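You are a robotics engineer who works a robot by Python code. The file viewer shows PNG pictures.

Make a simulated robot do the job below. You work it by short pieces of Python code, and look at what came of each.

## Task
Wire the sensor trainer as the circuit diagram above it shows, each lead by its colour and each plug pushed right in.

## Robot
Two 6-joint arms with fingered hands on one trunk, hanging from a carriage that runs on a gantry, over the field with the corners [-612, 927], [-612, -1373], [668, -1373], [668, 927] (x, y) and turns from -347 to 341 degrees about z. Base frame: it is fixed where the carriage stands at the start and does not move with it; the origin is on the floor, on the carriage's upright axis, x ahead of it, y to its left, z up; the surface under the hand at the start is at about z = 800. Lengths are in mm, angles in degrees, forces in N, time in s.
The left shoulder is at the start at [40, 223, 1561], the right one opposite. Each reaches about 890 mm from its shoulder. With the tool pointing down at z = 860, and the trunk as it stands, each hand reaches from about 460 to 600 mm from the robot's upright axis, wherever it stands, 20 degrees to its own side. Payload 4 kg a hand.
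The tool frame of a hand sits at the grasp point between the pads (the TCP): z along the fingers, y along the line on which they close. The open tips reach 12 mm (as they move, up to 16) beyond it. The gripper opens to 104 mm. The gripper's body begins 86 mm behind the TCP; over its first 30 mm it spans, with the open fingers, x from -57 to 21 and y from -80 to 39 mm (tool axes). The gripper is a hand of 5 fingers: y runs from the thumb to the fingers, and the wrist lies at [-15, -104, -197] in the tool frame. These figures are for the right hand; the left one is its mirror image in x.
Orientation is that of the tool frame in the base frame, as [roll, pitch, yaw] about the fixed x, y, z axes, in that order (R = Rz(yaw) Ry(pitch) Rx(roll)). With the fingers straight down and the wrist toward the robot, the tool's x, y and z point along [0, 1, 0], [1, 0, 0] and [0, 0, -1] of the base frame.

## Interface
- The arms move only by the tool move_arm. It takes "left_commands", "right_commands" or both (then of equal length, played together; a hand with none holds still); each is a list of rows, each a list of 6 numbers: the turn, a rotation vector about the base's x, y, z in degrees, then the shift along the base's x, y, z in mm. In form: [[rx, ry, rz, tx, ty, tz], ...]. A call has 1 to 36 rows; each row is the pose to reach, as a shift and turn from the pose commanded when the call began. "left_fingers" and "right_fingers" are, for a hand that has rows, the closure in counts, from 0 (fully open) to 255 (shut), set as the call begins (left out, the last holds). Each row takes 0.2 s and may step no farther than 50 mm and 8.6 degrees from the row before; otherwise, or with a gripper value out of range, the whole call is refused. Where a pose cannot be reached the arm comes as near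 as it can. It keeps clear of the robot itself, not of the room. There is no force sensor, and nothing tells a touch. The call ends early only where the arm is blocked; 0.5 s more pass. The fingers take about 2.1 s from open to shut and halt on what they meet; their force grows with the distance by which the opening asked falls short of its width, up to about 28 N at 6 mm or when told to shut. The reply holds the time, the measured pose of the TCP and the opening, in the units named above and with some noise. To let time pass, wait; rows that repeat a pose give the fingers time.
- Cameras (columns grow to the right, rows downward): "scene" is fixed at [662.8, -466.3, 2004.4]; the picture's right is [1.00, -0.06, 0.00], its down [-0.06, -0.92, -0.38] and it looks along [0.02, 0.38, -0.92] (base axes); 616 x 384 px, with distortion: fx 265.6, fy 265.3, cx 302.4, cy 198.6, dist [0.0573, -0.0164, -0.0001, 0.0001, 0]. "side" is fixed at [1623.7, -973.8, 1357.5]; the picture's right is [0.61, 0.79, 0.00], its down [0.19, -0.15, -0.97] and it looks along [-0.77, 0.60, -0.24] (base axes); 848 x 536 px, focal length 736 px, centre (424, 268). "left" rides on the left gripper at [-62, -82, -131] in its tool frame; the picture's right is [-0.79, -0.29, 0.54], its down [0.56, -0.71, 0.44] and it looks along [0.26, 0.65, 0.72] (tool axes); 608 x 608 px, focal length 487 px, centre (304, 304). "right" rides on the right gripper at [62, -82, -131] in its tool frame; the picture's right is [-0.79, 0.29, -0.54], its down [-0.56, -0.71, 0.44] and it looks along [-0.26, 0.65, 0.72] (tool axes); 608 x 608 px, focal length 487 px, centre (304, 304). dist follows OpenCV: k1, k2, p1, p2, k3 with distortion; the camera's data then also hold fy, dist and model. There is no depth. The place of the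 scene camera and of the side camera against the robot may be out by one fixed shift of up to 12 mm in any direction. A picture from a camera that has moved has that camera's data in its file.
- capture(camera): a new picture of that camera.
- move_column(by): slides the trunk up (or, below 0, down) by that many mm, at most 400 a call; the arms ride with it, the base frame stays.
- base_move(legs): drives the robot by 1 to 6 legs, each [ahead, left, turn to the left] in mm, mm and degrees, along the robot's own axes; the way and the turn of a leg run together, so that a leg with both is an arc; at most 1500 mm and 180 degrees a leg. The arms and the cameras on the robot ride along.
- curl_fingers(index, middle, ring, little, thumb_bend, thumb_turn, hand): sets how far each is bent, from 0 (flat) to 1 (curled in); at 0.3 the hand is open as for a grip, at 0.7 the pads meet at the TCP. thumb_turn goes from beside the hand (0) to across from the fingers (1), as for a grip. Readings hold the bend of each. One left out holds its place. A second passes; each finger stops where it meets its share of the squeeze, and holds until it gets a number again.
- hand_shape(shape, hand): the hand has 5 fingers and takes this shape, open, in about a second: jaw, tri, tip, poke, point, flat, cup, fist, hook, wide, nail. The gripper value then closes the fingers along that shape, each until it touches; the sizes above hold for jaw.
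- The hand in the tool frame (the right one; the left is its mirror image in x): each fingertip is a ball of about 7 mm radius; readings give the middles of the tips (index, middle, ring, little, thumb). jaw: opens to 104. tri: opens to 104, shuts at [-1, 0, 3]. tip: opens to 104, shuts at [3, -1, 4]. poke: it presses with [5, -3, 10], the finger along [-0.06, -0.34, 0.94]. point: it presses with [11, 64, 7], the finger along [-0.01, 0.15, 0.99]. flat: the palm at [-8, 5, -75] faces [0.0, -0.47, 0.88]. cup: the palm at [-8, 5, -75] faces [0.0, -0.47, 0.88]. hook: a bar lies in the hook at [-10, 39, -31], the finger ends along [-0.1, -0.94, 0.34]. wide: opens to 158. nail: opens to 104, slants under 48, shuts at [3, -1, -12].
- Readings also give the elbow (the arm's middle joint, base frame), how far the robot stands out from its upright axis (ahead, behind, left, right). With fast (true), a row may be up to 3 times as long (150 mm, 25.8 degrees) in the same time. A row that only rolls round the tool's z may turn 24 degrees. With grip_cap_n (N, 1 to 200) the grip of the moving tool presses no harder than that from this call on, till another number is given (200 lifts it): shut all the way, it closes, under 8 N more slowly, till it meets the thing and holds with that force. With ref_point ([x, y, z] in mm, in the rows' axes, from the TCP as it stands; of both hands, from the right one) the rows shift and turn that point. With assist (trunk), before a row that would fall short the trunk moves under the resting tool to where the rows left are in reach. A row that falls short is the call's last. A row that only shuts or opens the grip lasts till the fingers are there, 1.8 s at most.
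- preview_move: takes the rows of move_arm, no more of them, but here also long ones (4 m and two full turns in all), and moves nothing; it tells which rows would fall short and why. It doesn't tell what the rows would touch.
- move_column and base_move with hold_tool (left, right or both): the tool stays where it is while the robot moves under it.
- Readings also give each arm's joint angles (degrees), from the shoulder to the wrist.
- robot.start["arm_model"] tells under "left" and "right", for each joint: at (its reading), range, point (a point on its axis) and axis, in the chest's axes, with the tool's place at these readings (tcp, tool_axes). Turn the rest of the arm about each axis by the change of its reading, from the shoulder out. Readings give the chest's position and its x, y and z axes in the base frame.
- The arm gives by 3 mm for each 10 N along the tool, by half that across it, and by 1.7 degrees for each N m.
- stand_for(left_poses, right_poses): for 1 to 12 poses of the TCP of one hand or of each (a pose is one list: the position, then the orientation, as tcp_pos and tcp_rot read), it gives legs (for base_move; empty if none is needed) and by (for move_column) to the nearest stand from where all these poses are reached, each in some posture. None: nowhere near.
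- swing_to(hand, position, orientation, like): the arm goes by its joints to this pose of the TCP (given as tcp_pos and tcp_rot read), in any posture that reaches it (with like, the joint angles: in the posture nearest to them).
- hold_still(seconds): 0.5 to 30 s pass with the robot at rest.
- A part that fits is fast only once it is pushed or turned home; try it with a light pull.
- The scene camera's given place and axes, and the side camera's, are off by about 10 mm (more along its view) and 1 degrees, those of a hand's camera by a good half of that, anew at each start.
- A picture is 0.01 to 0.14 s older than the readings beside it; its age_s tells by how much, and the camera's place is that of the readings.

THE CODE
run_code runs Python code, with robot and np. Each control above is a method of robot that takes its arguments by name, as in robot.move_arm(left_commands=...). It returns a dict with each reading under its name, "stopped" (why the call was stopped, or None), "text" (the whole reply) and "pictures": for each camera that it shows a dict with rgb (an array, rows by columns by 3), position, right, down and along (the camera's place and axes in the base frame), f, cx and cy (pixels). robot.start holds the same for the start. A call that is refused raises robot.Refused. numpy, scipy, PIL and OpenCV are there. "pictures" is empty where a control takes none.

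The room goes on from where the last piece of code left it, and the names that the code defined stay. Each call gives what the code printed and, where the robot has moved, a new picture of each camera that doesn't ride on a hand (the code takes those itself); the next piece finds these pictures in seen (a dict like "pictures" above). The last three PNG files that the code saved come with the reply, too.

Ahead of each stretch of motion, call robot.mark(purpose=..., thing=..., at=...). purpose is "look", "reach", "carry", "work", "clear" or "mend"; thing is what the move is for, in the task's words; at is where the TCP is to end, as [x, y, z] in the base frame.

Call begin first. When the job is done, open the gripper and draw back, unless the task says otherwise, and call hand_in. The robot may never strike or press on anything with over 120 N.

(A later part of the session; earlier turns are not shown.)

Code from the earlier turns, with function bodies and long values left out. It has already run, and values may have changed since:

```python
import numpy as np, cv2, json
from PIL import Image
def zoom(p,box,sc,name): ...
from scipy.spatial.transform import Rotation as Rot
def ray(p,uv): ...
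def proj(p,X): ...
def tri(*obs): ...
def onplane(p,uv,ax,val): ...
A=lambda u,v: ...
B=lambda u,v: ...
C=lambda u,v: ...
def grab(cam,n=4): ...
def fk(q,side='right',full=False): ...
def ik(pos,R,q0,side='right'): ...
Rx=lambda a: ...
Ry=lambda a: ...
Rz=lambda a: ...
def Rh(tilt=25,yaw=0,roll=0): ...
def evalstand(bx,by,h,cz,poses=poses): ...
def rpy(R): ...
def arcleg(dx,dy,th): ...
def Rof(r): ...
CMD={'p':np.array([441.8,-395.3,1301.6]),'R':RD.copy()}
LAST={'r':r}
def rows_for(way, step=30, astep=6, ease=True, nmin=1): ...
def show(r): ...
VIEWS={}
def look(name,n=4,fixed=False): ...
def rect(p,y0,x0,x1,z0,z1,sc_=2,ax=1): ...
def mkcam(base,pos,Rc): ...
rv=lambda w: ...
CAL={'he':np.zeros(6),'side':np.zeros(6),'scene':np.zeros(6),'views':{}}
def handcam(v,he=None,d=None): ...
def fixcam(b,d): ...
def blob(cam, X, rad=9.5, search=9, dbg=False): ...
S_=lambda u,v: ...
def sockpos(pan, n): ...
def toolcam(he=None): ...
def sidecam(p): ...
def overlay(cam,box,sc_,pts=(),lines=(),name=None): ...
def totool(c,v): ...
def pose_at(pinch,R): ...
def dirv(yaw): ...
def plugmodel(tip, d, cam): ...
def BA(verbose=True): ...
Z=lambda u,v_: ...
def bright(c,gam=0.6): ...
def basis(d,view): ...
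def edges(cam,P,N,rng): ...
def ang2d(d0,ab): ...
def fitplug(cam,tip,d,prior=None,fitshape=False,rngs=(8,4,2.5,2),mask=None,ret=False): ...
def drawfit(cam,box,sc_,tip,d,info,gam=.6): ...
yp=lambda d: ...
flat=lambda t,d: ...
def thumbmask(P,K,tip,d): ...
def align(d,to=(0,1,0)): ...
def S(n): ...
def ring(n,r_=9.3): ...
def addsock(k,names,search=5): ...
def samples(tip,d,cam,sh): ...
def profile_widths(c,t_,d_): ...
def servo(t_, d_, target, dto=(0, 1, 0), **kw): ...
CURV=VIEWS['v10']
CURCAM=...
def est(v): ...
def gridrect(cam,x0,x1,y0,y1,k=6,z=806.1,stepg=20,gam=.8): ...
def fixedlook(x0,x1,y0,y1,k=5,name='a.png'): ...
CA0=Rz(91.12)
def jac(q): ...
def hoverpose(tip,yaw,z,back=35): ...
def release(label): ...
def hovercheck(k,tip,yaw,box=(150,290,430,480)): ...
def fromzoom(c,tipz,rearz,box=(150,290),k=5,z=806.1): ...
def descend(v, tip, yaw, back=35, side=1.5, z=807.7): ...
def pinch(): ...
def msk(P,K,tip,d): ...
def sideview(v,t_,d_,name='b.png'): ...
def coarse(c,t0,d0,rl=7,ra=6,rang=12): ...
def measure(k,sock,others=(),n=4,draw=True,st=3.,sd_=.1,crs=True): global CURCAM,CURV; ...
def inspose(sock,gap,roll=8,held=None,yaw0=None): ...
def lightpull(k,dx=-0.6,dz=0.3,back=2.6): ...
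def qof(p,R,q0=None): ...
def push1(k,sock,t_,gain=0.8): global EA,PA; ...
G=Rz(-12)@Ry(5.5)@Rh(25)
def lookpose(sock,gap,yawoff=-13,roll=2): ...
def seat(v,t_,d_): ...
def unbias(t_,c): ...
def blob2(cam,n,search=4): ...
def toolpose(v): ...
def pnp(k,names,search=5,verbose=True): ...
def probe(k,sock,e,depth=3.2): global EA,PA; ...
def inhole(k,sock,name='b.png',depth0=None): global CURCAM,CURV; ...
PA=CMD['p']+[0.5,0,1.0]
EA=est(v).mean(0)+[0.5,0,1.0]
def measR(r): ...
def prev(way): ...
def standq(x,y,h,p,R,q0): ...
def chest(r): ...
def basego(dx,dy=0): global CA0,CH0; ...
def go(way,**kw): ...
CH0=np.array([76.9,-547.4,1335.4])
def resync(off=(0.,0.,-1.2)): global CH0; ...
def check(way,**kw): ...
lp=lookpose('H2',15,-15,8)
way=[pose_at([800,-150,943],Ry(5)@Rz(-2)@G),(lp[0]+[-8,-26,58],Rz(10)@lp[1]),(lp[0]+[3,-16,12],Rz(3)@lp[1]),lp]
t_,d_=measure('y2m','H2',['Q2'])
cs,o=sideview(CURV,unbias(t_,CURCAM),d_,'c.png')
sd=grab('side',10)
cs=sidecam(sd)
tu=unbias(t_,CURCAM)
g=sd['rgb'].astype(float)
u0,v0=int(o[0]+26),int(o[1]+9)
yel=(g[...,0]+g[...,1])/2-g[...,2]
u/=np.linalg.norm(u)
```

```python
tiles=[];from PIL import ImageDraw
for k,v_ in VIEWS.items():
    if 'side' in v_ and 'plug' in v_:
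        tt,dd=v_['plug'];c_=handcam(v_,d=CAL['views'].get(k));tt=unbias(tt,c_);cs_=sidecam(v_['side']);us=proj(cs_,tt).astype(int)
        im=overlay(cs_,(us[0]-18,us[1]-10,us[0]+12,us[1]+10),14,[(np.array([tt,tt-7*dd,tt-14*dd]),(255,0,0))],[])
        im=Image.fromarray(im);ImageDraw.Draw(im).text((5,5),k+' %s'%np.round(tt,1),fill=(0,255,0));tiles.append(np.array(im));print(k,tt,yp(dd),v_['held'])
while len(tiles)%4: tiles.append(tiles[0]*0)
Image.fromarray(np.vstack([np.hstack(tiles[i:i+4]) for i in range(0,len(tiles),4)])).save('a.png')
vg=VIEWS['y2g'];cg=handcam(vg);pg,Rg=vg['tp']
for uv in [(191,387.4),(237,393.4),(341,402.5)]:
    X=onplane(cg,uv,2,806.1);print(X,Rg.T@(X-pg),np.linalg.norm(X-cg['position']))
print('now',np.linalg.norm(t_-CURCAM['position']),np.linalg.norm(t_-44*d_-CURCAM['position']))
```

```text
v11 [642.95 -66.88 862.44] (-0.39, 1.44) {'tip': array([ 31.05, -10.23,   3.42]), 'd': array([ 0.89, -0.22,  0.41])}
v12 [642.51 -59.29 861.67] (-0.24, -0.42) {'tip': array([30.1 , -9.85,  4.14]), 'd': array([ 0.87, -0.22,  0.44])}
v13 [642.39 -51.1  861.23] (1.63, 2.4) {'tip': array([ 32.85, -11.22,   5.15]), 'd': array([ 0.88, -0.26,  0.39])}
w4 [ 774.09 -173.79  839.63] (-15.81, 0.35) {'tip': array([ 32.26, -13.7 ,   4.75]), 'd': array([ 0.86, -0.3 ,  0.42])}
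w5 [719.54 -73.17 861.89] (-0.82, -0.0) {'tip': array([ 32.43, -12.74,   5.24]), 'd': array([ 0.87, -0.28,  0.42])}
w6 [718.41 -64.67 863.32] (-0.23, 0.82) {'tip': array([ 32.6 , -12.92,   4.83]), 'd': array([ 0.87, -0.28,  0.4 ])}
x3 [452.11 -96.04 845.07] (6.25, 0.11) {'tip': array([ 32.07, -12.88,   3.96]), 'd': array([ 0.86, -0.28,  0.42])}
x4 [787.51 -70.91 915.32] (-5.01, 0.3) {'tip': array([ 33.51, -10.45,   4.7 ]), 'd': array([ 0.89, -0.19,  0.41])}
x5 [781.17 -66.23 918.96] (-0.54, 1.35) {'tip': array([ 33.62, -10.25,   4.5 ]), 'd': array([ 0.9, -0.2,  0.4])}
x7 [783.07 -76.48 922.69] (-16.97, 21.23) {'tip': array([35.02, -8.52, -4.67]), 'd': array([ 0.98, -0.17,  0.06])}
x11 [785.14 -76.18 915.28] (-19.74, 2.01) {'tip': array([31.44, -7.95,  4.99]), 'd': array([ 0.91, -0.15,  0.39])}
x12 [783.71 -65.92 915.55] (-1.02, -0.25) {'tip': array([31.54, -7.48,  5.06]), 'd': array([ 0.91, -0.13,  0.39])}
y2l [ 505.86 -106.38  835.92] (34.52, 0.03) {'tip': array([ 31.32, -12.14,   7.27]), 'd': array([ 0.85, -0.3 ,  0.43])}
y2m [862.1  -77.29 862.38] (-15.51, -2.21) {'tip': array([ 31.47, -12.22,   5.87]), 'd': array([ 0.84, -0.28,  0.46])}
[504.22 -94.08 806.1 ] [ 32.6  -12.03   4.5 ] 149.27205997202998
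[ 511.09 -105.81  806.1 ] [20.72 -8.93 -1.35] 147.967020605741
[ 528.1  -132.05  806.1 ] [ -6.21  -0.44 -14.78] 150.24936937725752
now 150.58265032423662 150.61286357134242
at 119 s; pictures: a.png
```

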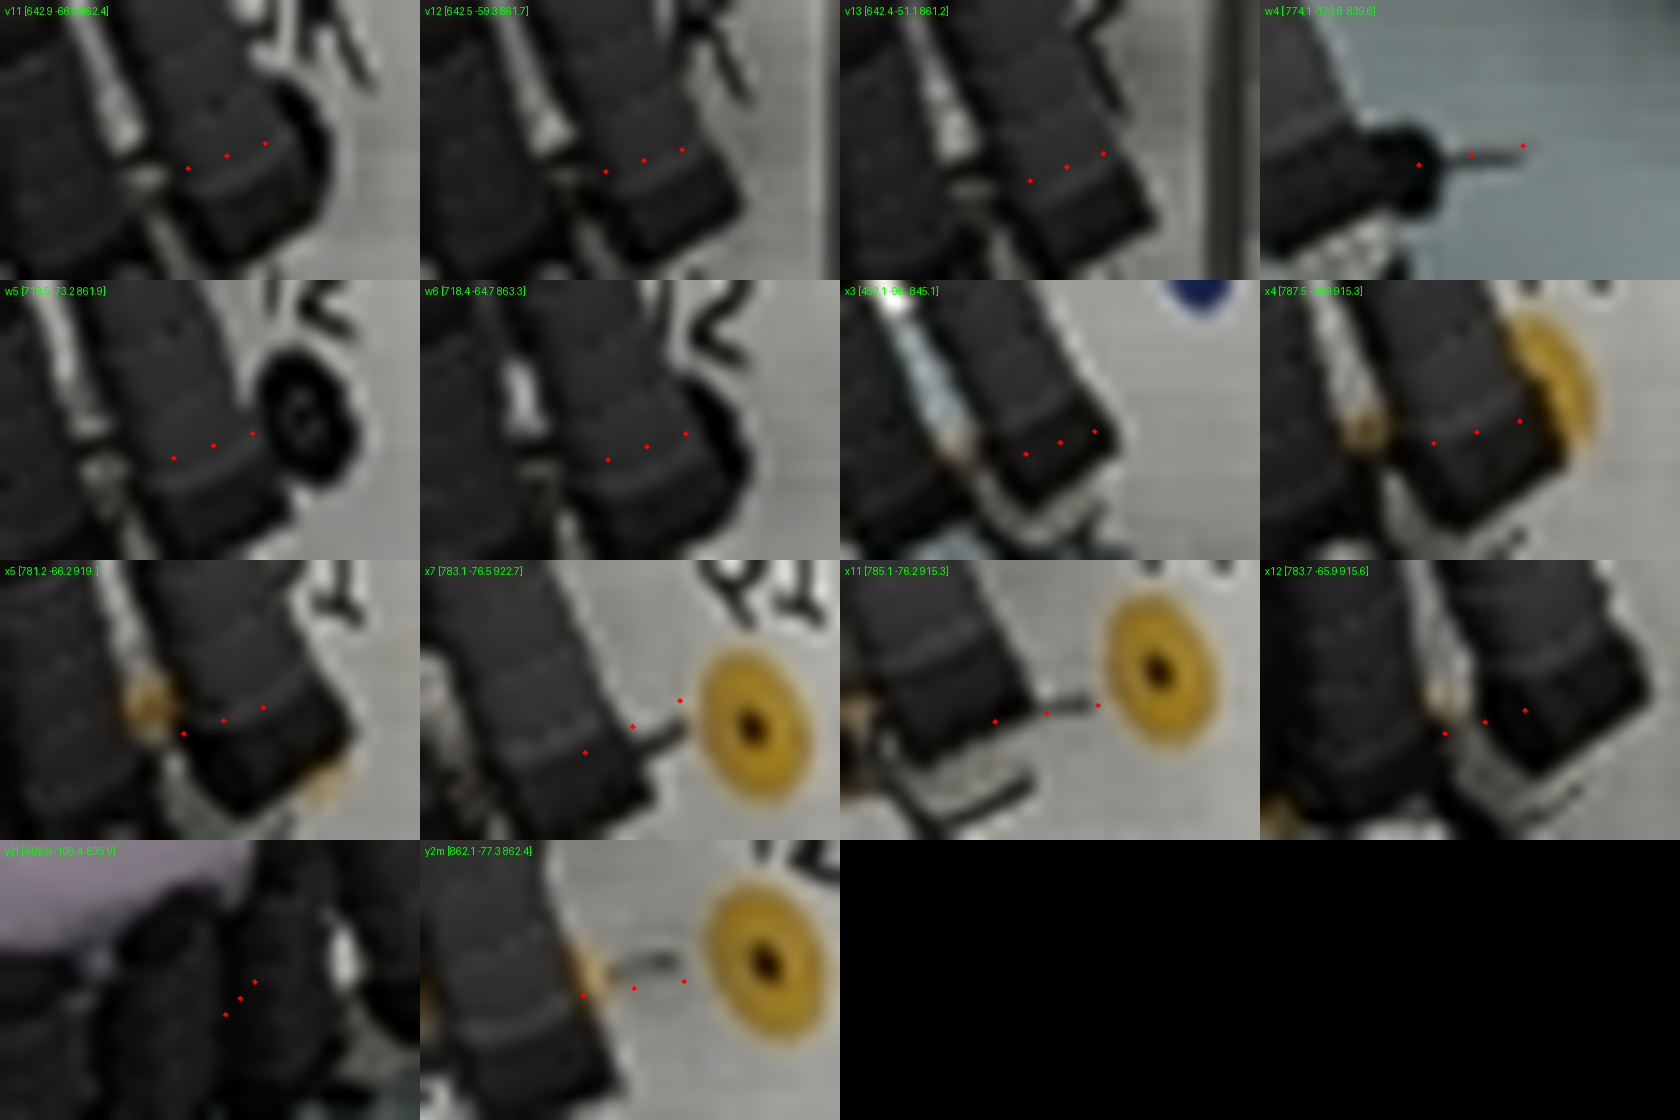

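```python
from scipy.spatial import ConvexHull
from matplotlib.path import Path as MP
```

```text
Traceback (most recent call last):
  File "code91", line 2, in <module>
    from matplotlib.path import Path as MP
ModuleNotFoundError: No module named 'matplotlib'
at 119 s; pictures: none, as the robot has not moved
```

```python
def sliver(t,d):
    e1=np.cross(d,[0,0,1]);e1/=np.linalg.norm(e1);e2=np.cross(e1,d);th=np.linspace(0,2*np.pi,60)
    P=np.vstack([t-s*d+6*(np.outer(np.cos(th),e1)+np.outer(np.sin(th),e2)) for s in(14,44)]);uv=proj(cs,P)
    m=np.zeros((400,400),np.uint8);h=cv2.convexHull(((uv-[560,382])*20).astype(np.int32));cv2.fillConvexPoly(m,h,1)
    V,U=np.mgrid[:400,:400]/20.;U=U+560;V=V+382;m=m*(U>567.1+.457*(V-388.5))
    return U[m>0].mean(),V[m>0].mean(),m.sum()/400
for s in(-1.4,0,1,2,3): print(s,np.round(sliver(tu+s*u,d_),2))
Y=(yel-4)[386:398,566:574];V,U=np.mgrid[386:398,566:574]+.5;Y=np.clip(Y,0,None);print('obs',(Y*U).sum()/Y.sum(),(Y*V).sum()/Y.sum(),Y.sum()/95)
Y=(yel-4)[381:401,575:590];V,U=np.mgrid[381:401,575:590]+.5;Y=np.clip(Y,0,None);print('sock',(Y*U).sum()/Y.sum(),(Y*V).sum()/Y.sum(),proj(cs,S('H2')))
vx=VIEWS['x11'];gx=vx['side']['rgb'].astype(float).mean(2);cx_=sidecam(vx['side']);tt=unbias(vx['plug'][0],handcam(vx,d=CAL['views']['x11']));us=proj(cx_,tt);print(us,proj(cx_,tt-4*vx['plug'][1]),proj(cx_,S('Q1')))
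a0,b0=int(us[0])-6,int(us[1])-4;print(a0,b0);print(gx[b0:b0+9,a0:a0+14].round().astype(int))
ims=[overlay(VIEWS[k],(175,365,355,425),9) for k in('y2g','y2l','y2m','x11')]
Image.fromarray(np.vstack(ims)).save('a.png')
```

```text
-1.4 [569.73 392.79   7.01]
0 [569.47 392.06   8.23]
1 [569.31 391.54   9.24]
2 [569.13 391.01  10.1 ]
3 [568.95 390.48  11.11]
obs 569.3700389105059 391.6976653696498 6.7631578947368425
sock 581.9450131727513 390.69774181407604 [581.86 390.76]
[543.44 349.39] [541.34 349.73] [547.82 346.93]
537 345
[[ 93 139 142 139 132 134 141 104 101  94  77 103 110 113]
 [ 42 108 135 133 131 131 133  96  99  81  31  59 110 109]
 [ 27  90 144 138 137 138 139 100  98  94  34  46 107 106]
 [ 11  55 152 129 113 105 131 107  90 102  81  83 104 104]
 [  4  25  79  75  68  73 128 135 101  97  99 102 102  99]
 [ 35  73 112 124 127 129 137 139 120  98  95  98 100 103]
 [108 133 132 136 132 133 138 138 141 122 103 103 108 128]
 [135 137 138 136 135 136 141 140 142 141 134 134 134 150]
 [115 118 139 136 143 144 143 141 141 144 147 150 151 153]]
at 119 s; pictures: none, as the robot has not moved
```

```python
def ranged(t,d,c,rt,rr):
    o=c['position'];a=o+(t-o)/np.linalg.norm(t-o)*rt;b=t-44*d;b=o+(b-o)/np.linalg.norm(b-o)*rr
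    return a,(a-b)/np.linalg.norm(a-b)
RT,RR=147.9,149.4
t2,d2=ranged(t_,d_,CURCAM,RT,RR);print(t2-S('H2'),yp(d2))
HELD=CURV['held']
robot.mark(purpose='carry',thing='yellow lead, plug to H2',at=[float(x) for x in inspose('H2',3,8)[0]])
servo(t2,d2,S('H2')+[0,-3.5,0],step=8,astep=4.5)
t_,d_=measure('y2n','H2',[]);print('range',np.linalg.norm(t_-CURCAM['position']),np.linalg.norm(t_-44*d_-CURCAM['position']))
t2,d2=ranged(t_,d_,CURCAM,RT,RR);print('e',t2-S('H2'),yp(d2));cs,o=sideview(CURV,t2,d2,'c.png')
Image.fromarray(CURV['rgb']).resize((1000,1000),Image.LANCZOS).save('b.png')
```

```text
[ -0.97 -14.41   2.44] (-14.98, -0.36)
t 120.2 stop None pos [863.9, -100.6, 849.3] rot [-165.7, -22.2, 66.7] w 4.5 tips [5.6, 7.2, -12.0] [0.6, -14.5, -12.6] q [1.3, 42.2, 0.0, 76.7, 12.9, -69.1, 117.8] chest [209.5, -546.3, 1335.0]
   meas-cmd [-0.66 -0.25 -0.7 ] [-0.   -0.05  0.02]
pnp [ 0.55 -0.39  0.08  0.    0.   -0.01] {'H2': [0.04, -0.05]}
plug [864.56 -66.99 859.59] (-1.73, -0.99) sg [0.1  0.03 0.28 0.2  0.45] tool {'tip': array([ 32.2 , -12.38,   5.04]), 'd': array([ 0.85, -0.27,  0.45])} prior [864.37 -67.29 858.54] (-0.88, -1.59)
tip-socket [ 1.87 -4.07 -1.58]
range 149.663691053731 149.8778616856914
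e [ 1.39 -4.28  0.11] (-1.28, 0.62)
at 120 s; pictures: scene, side, a.png, c.png, b.png
```

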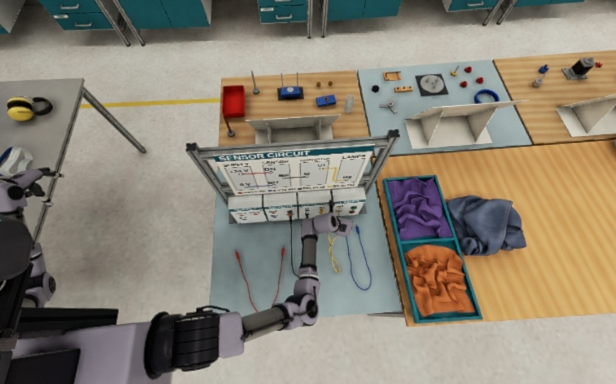

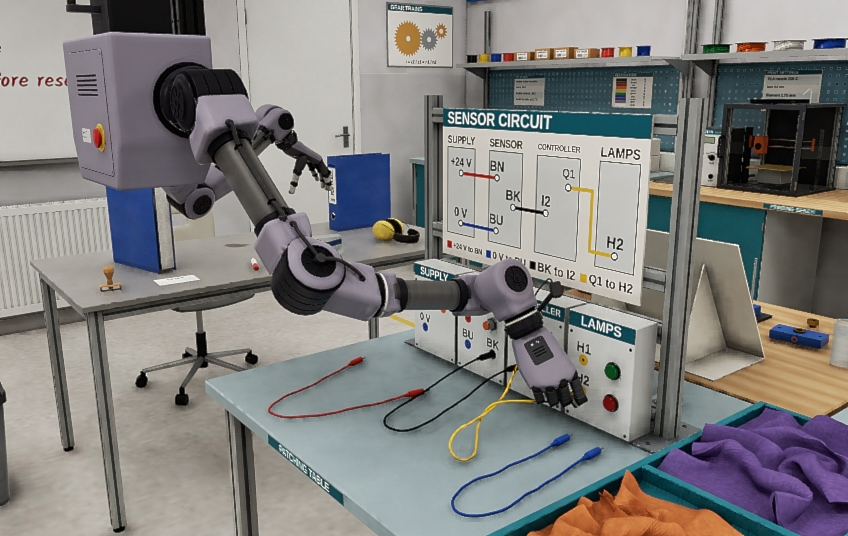

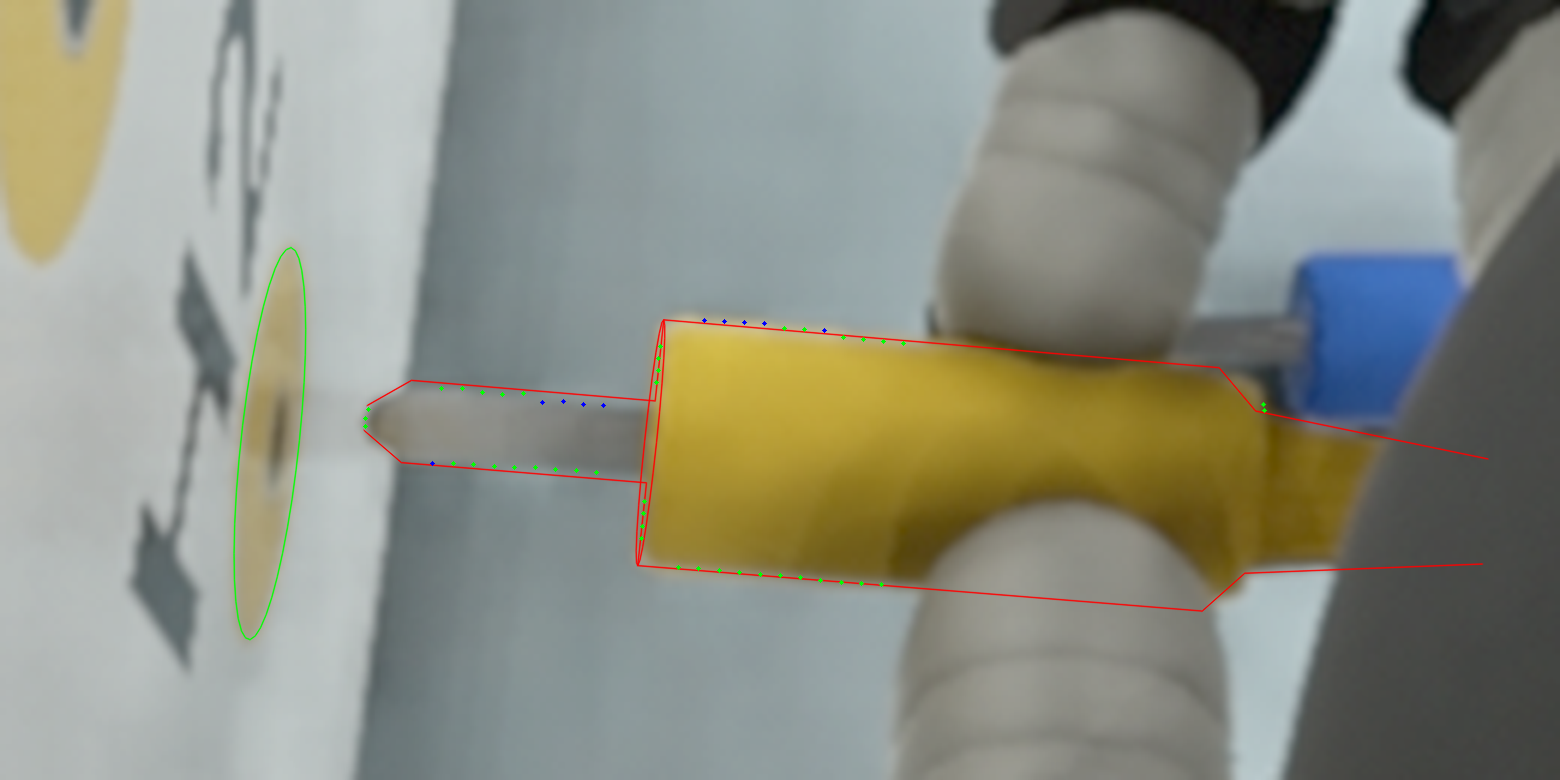

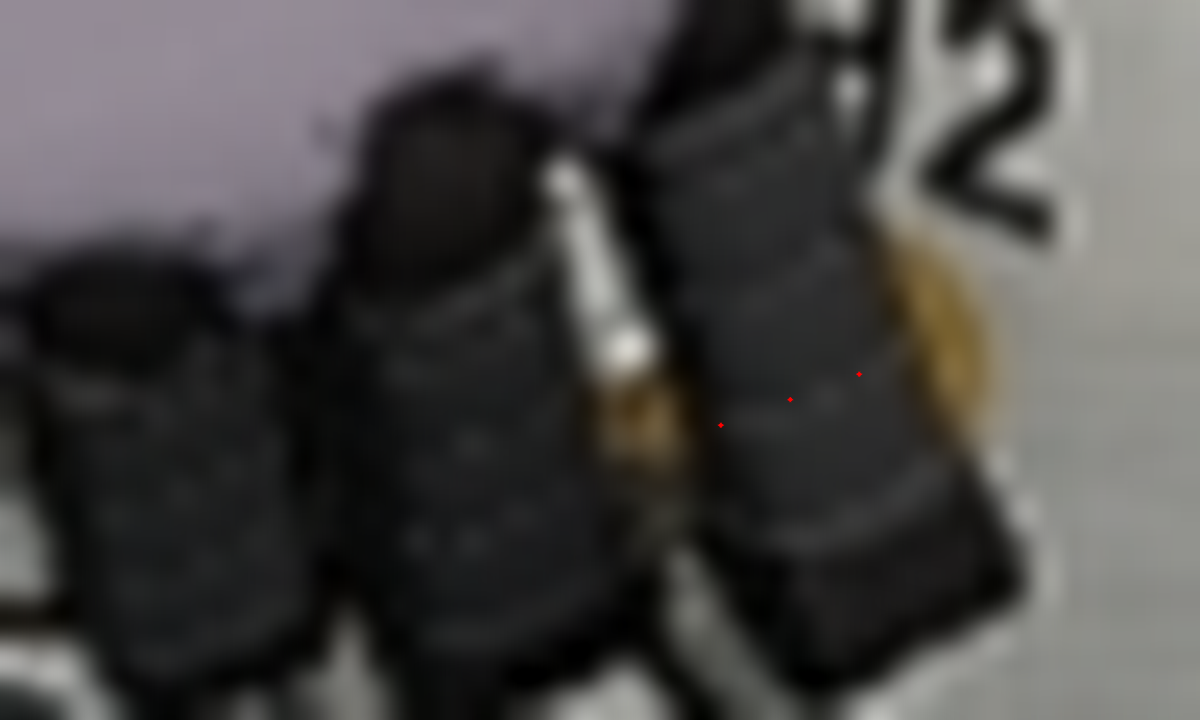

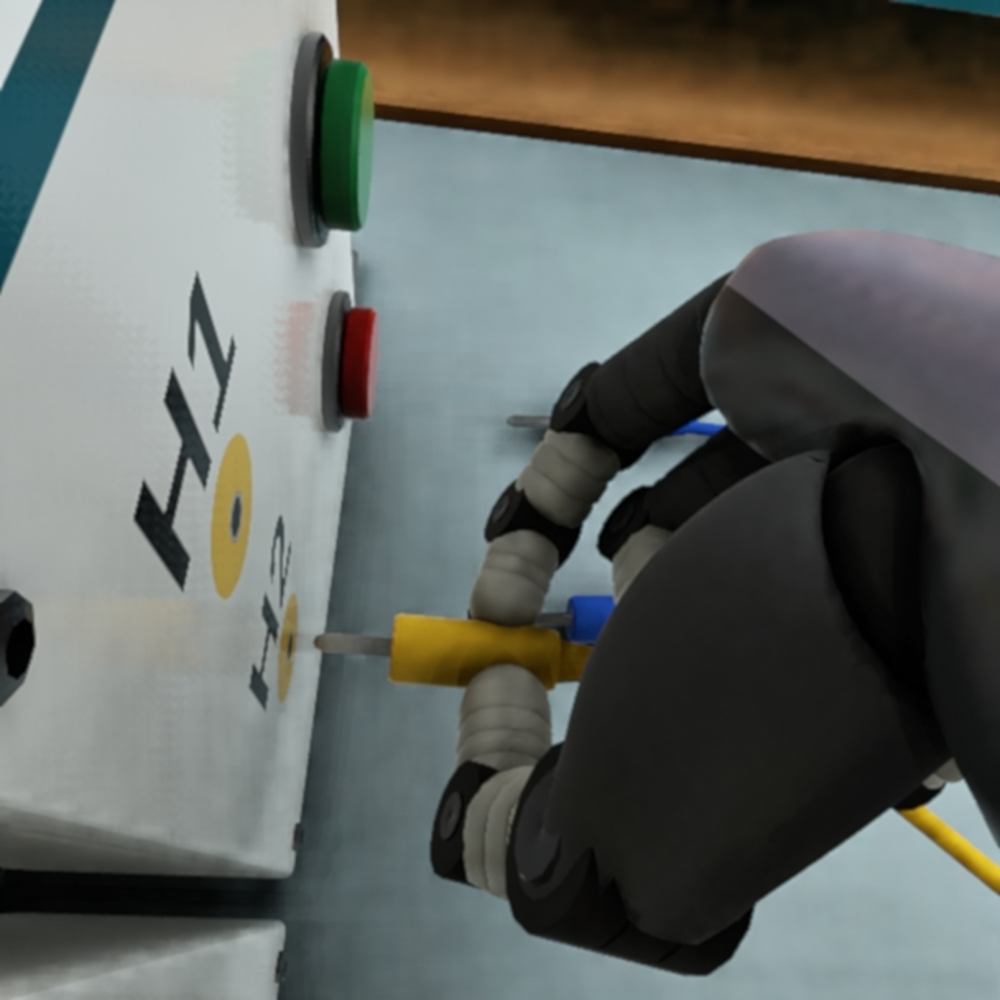

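```python
robot.mark(purpose='work',thing='yellow plug into H2',at=[float(x) for x in CMD['p']+[-1.4,19,0]])
v=probe('y2p','H2',np.array([1.4,-4.25,0.0]))
```

```text
t 121.4 stop None pos [862.4, -93.2, 849.7] rot [-165.6, -22.2, 66.7] w 4.8 tips [5.6, 7.2, -12.0] [0.6, -14.5, -12.6] q [3.1, 41.2, 0.0, 75.4, 11.9, -69.3, 116.8] chest [209.5, -546.4, 1335.0]
   meas-cmd [-0.56 -0.3  -0.4 ] [0.04 0.04 0.05]
hand moved [0.38 4.49 0.88] cmd [-0.2  5.1  0.1]
at 121 s; pictures: scene, side, a.png
```

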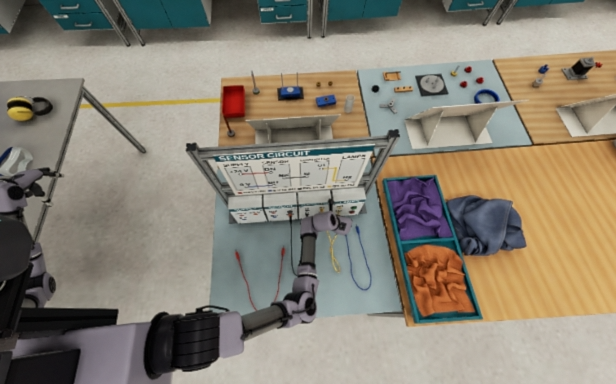

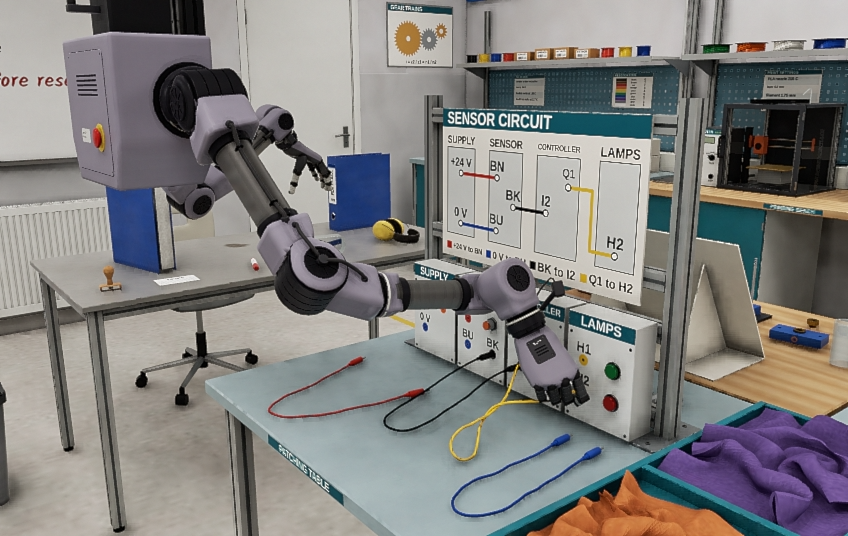

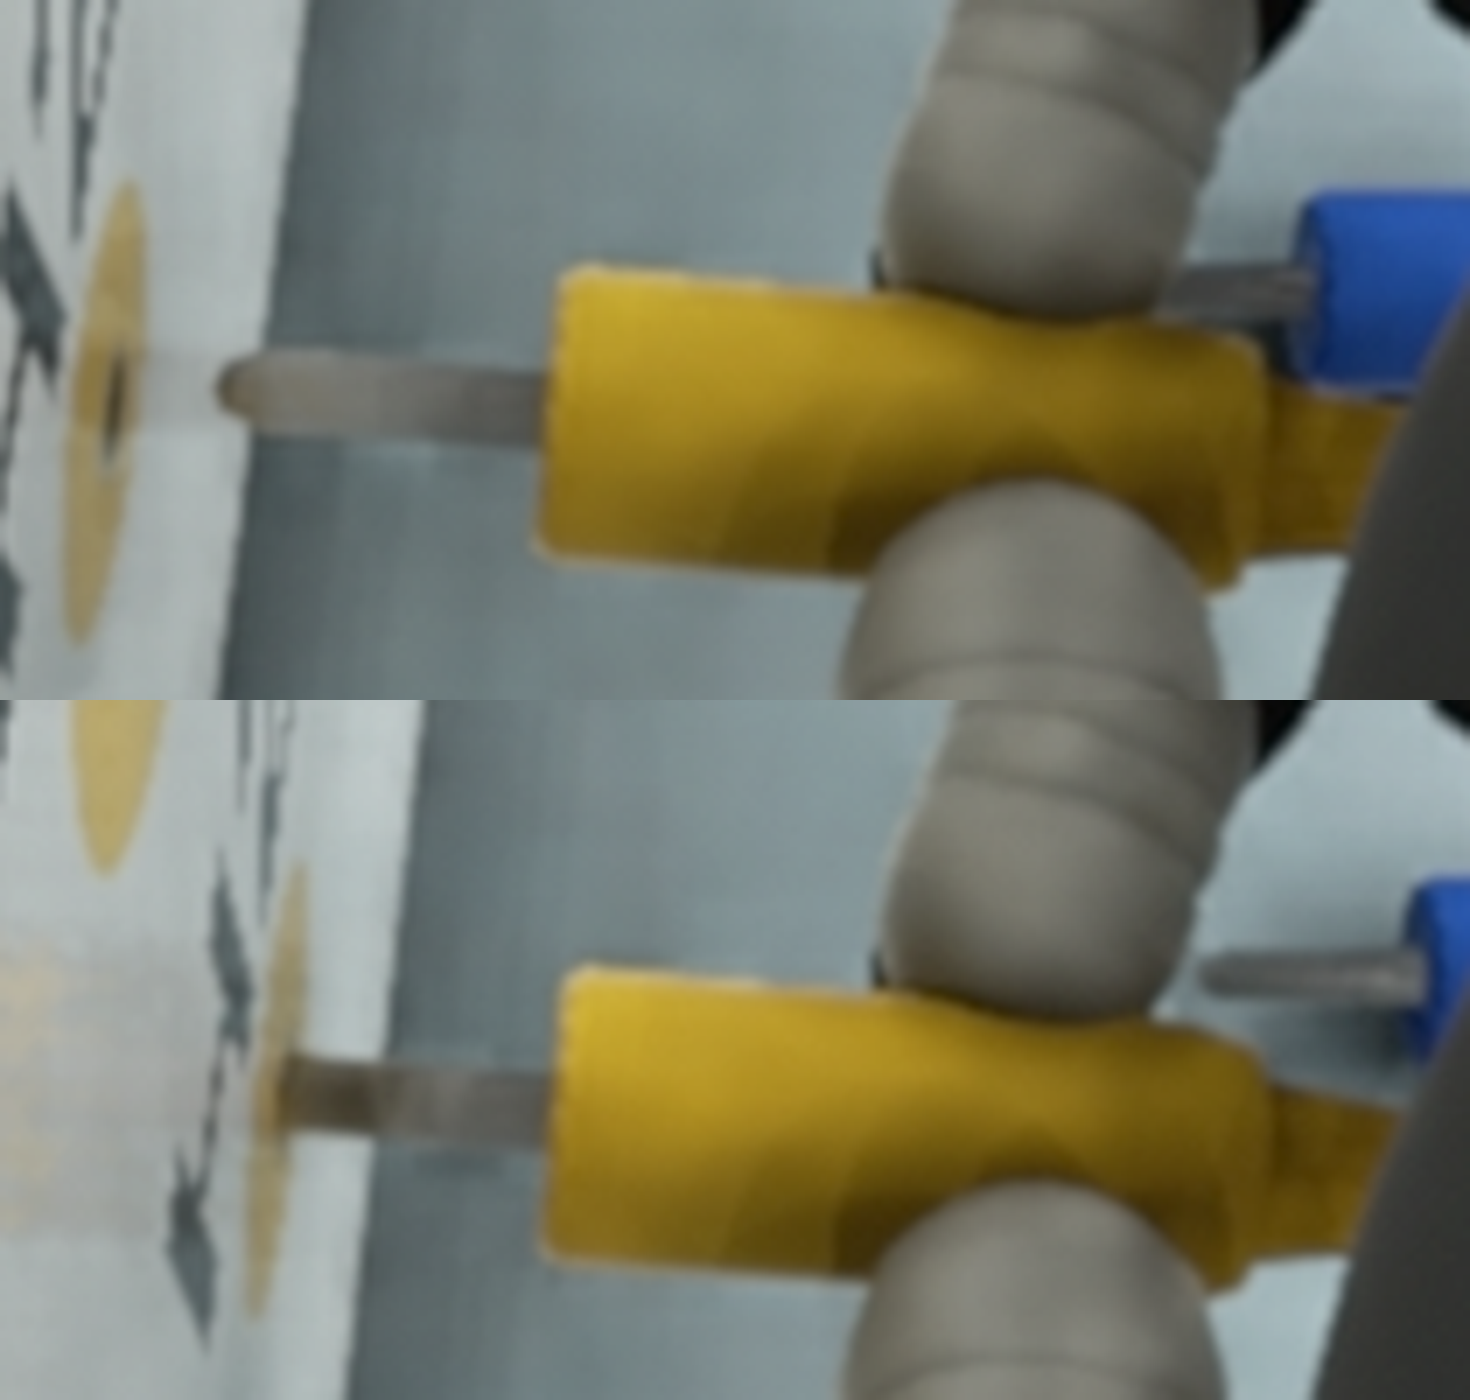

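```python
for k in('v16','v17','w10','y2p'): print(k,VIEWS[k]['position'])
go([(PA+[-1.4,13,0.8],CMD['R'])],step=4,ease=False,grip_cap_n=22)
v=look('y2q',3);print('hand moved',est(v).mean(0)-EA,'cmd',CMD['p']-PA)
zoom(bright(v,.8),(170,335,380,450),7,'a.png')
```

```text
v16 [ 591.   -61.9 1008.5]
v17 [ 592.3  -58.6 1008.8]
w10 [ 670.7  -60.5 1010.6]
y2p [ 821.1  -73.4 1010.8]
t 122.5 stop None pos [863.1, -86.3, 849.2] rot [-165.8, -22.2, 66.7] w 4.9 tips [5.6, 7.2, -12.0] [-1.2, -13.2, -13.0] q [5.0, 40.3, 0.0, 73.8, 11.1, -69.4, 115.9] chest [209.6, -546.9, 1335.0]
   meas-cmd [ 1.34 -1.3  -1.6 ] [-0.04 -0.13 -0.02]
hand moved [ 0.32 10.29  0.64] cmd [-1.4 13.   0.8]
at 122 s; pictures: scene, side, a.png
```

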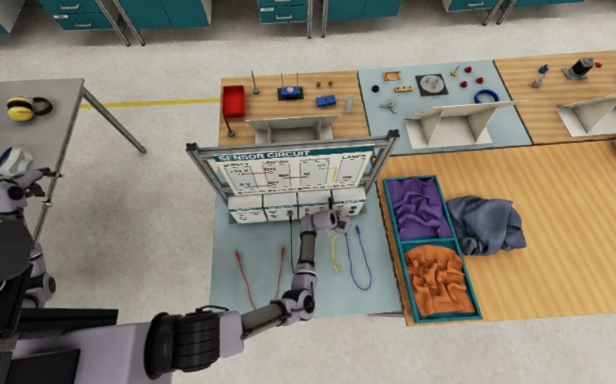

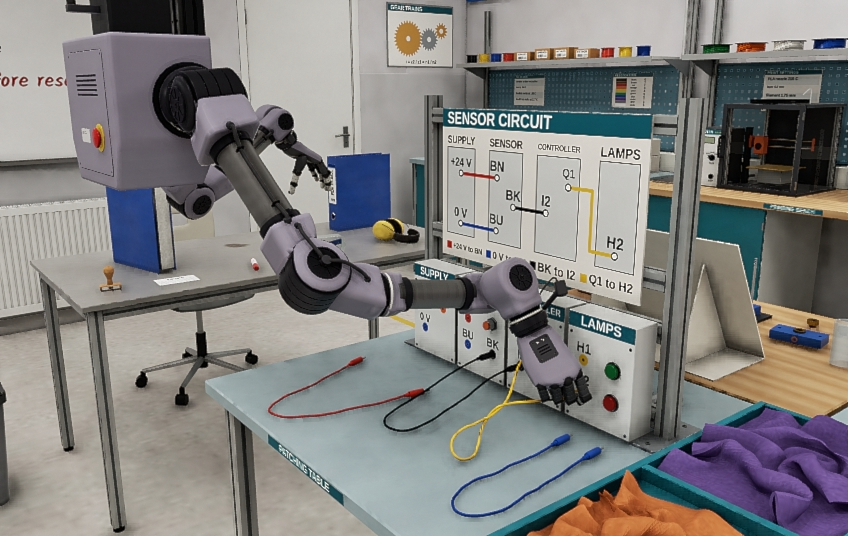

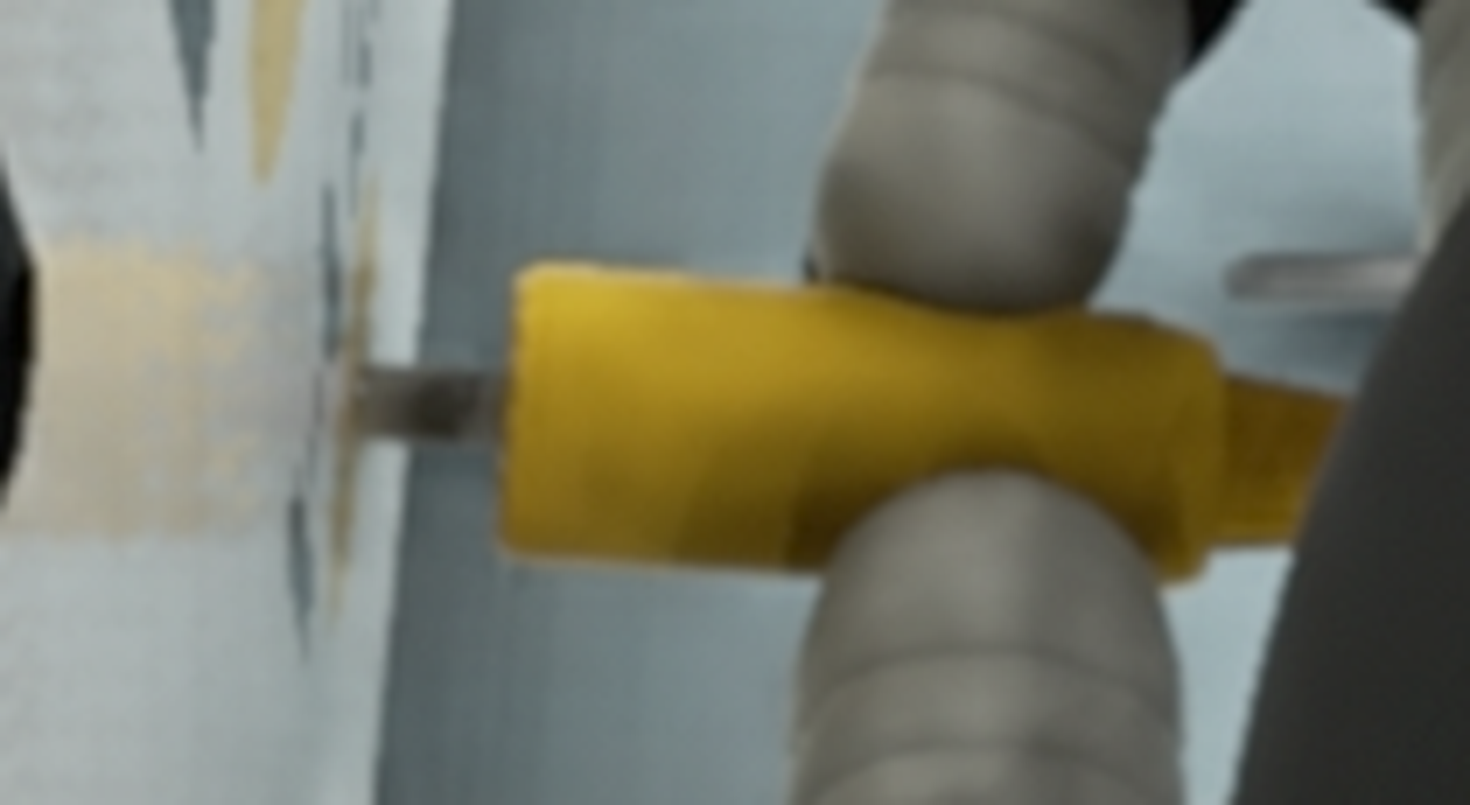

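```python
go([(PA+[-3.8,25,2.2],CMD['R'])],step=4,ease=False,grip_cap_n=25)
v=look('y2r',3);print('hand moved',est(v).mean(0)-EA,'cmd',CMD['p']-PA)
zoom(bright(v,.8),(170,335,380,450),7,'a.png')
```

```text
t 123.8 stop None pos [861.8, -78.3, 849.8] rot [-166.0, -21.9, 66.4] w 4.8 tips [6.7, 7.4, -11.6] [-1.9, -12.9, -13.5] q [7.8, 38.9, 0.0, 71.5, 9.7, -69.8, 114.6] chest [208.6, -548.9, 1334.7]
   meas-cmd [ 2.44 -5.3  -2.4 ] [-0.39 -0.18 -0.4 ]
hand moved [-1.01 18.76  0.26] cmd [-3.8 25.   2.2]
at 124 s; pictures: scene, side, a.png
```

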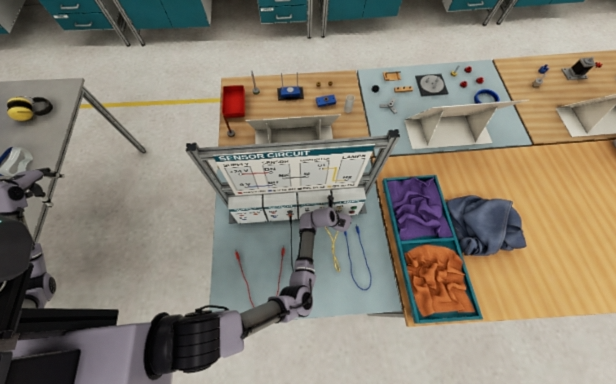

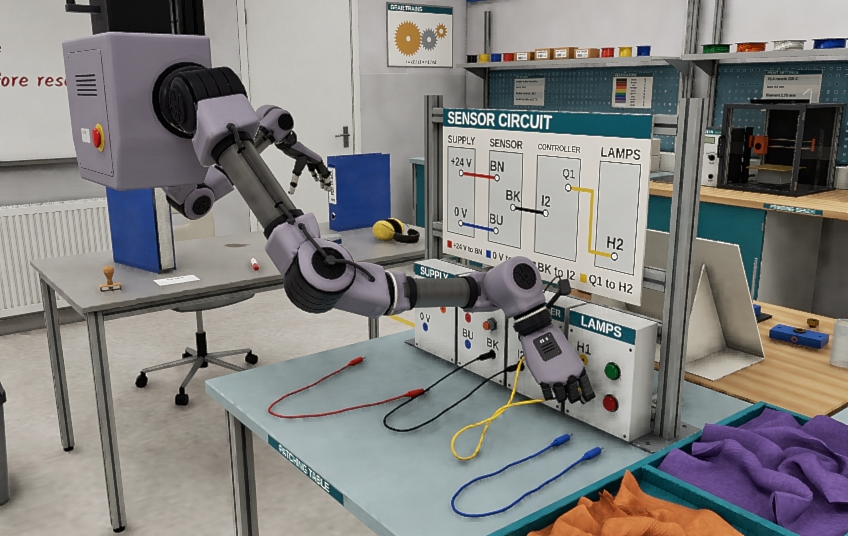

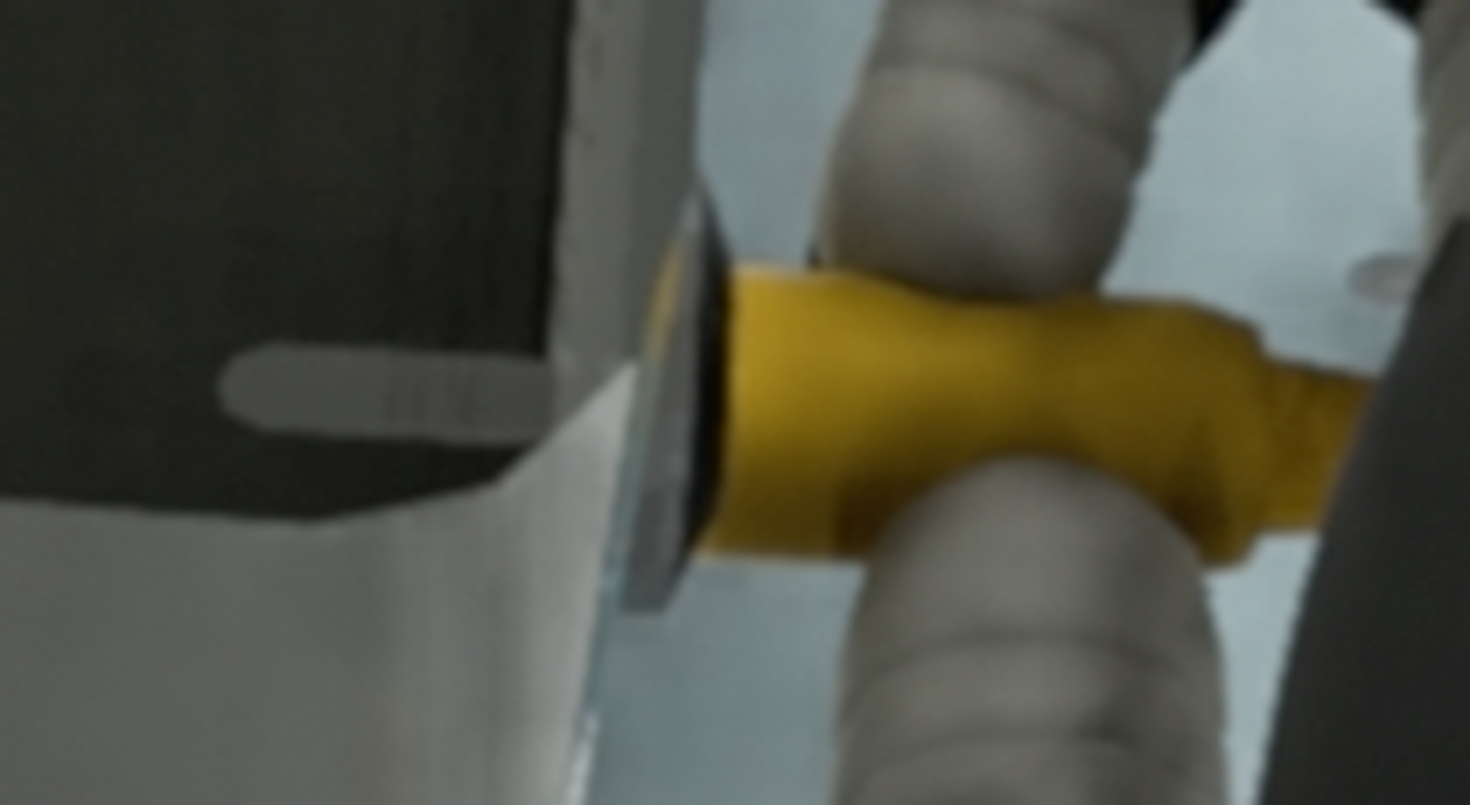

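```python
go([(PA+[-4.0,28,3.4],CMD['R'])],step=4,ease=False)
v=look('y2s',3);print('hand moved',est(v).mean(0)-EA,'cmd',CMD['p']-PA)
zoom(bright(v,.8),(170,335,380,450),7,'b.png')
v=lightpull('y2t',dx=-0.6,dz=0.3,back=2.6)
```

```text
t 124.3 stop None pos [861.4, -78.2, 850.0] rot [-165.9, -21.7, 66.4] w 4.8 tips [6.7, 7.4, -11.6] [-2.3, -11.1, -14.6] q [8.2, 38.7, 0.0, 71.3, 9.5, -70.2, 114.4] chest [209.8, -547.9, 1336.3]
   meas-cmd [ 2.24 -8.2  -3.4 ] [-0.53 -0.02 -0.36]
hand moved [-1.22 19.38  1.17] cmd [-4.  28.   3.4]
t 125.1 stop None pos [862.1, -79.5, 850.8] rot [-165.7, -22.1, 66.7] w 4.3 tips [6.7, 7.4, -11.6] [-1.5, -11.7, -13.1] q [6.7, 39.5, 0.0, 72.3, 10.3, -69.3, 115.0] chest [210.0, -545.9, 1335.9]
   meas-cmd [-0.46  1.28  0.5 ] [-0.09 -0.01  0.02]
hand moved [-0.54 18.19  1.29] cmd [-0.6  17.22  0.3 ]
at 125 s; pictures: scene, side, b.png, a.png
```

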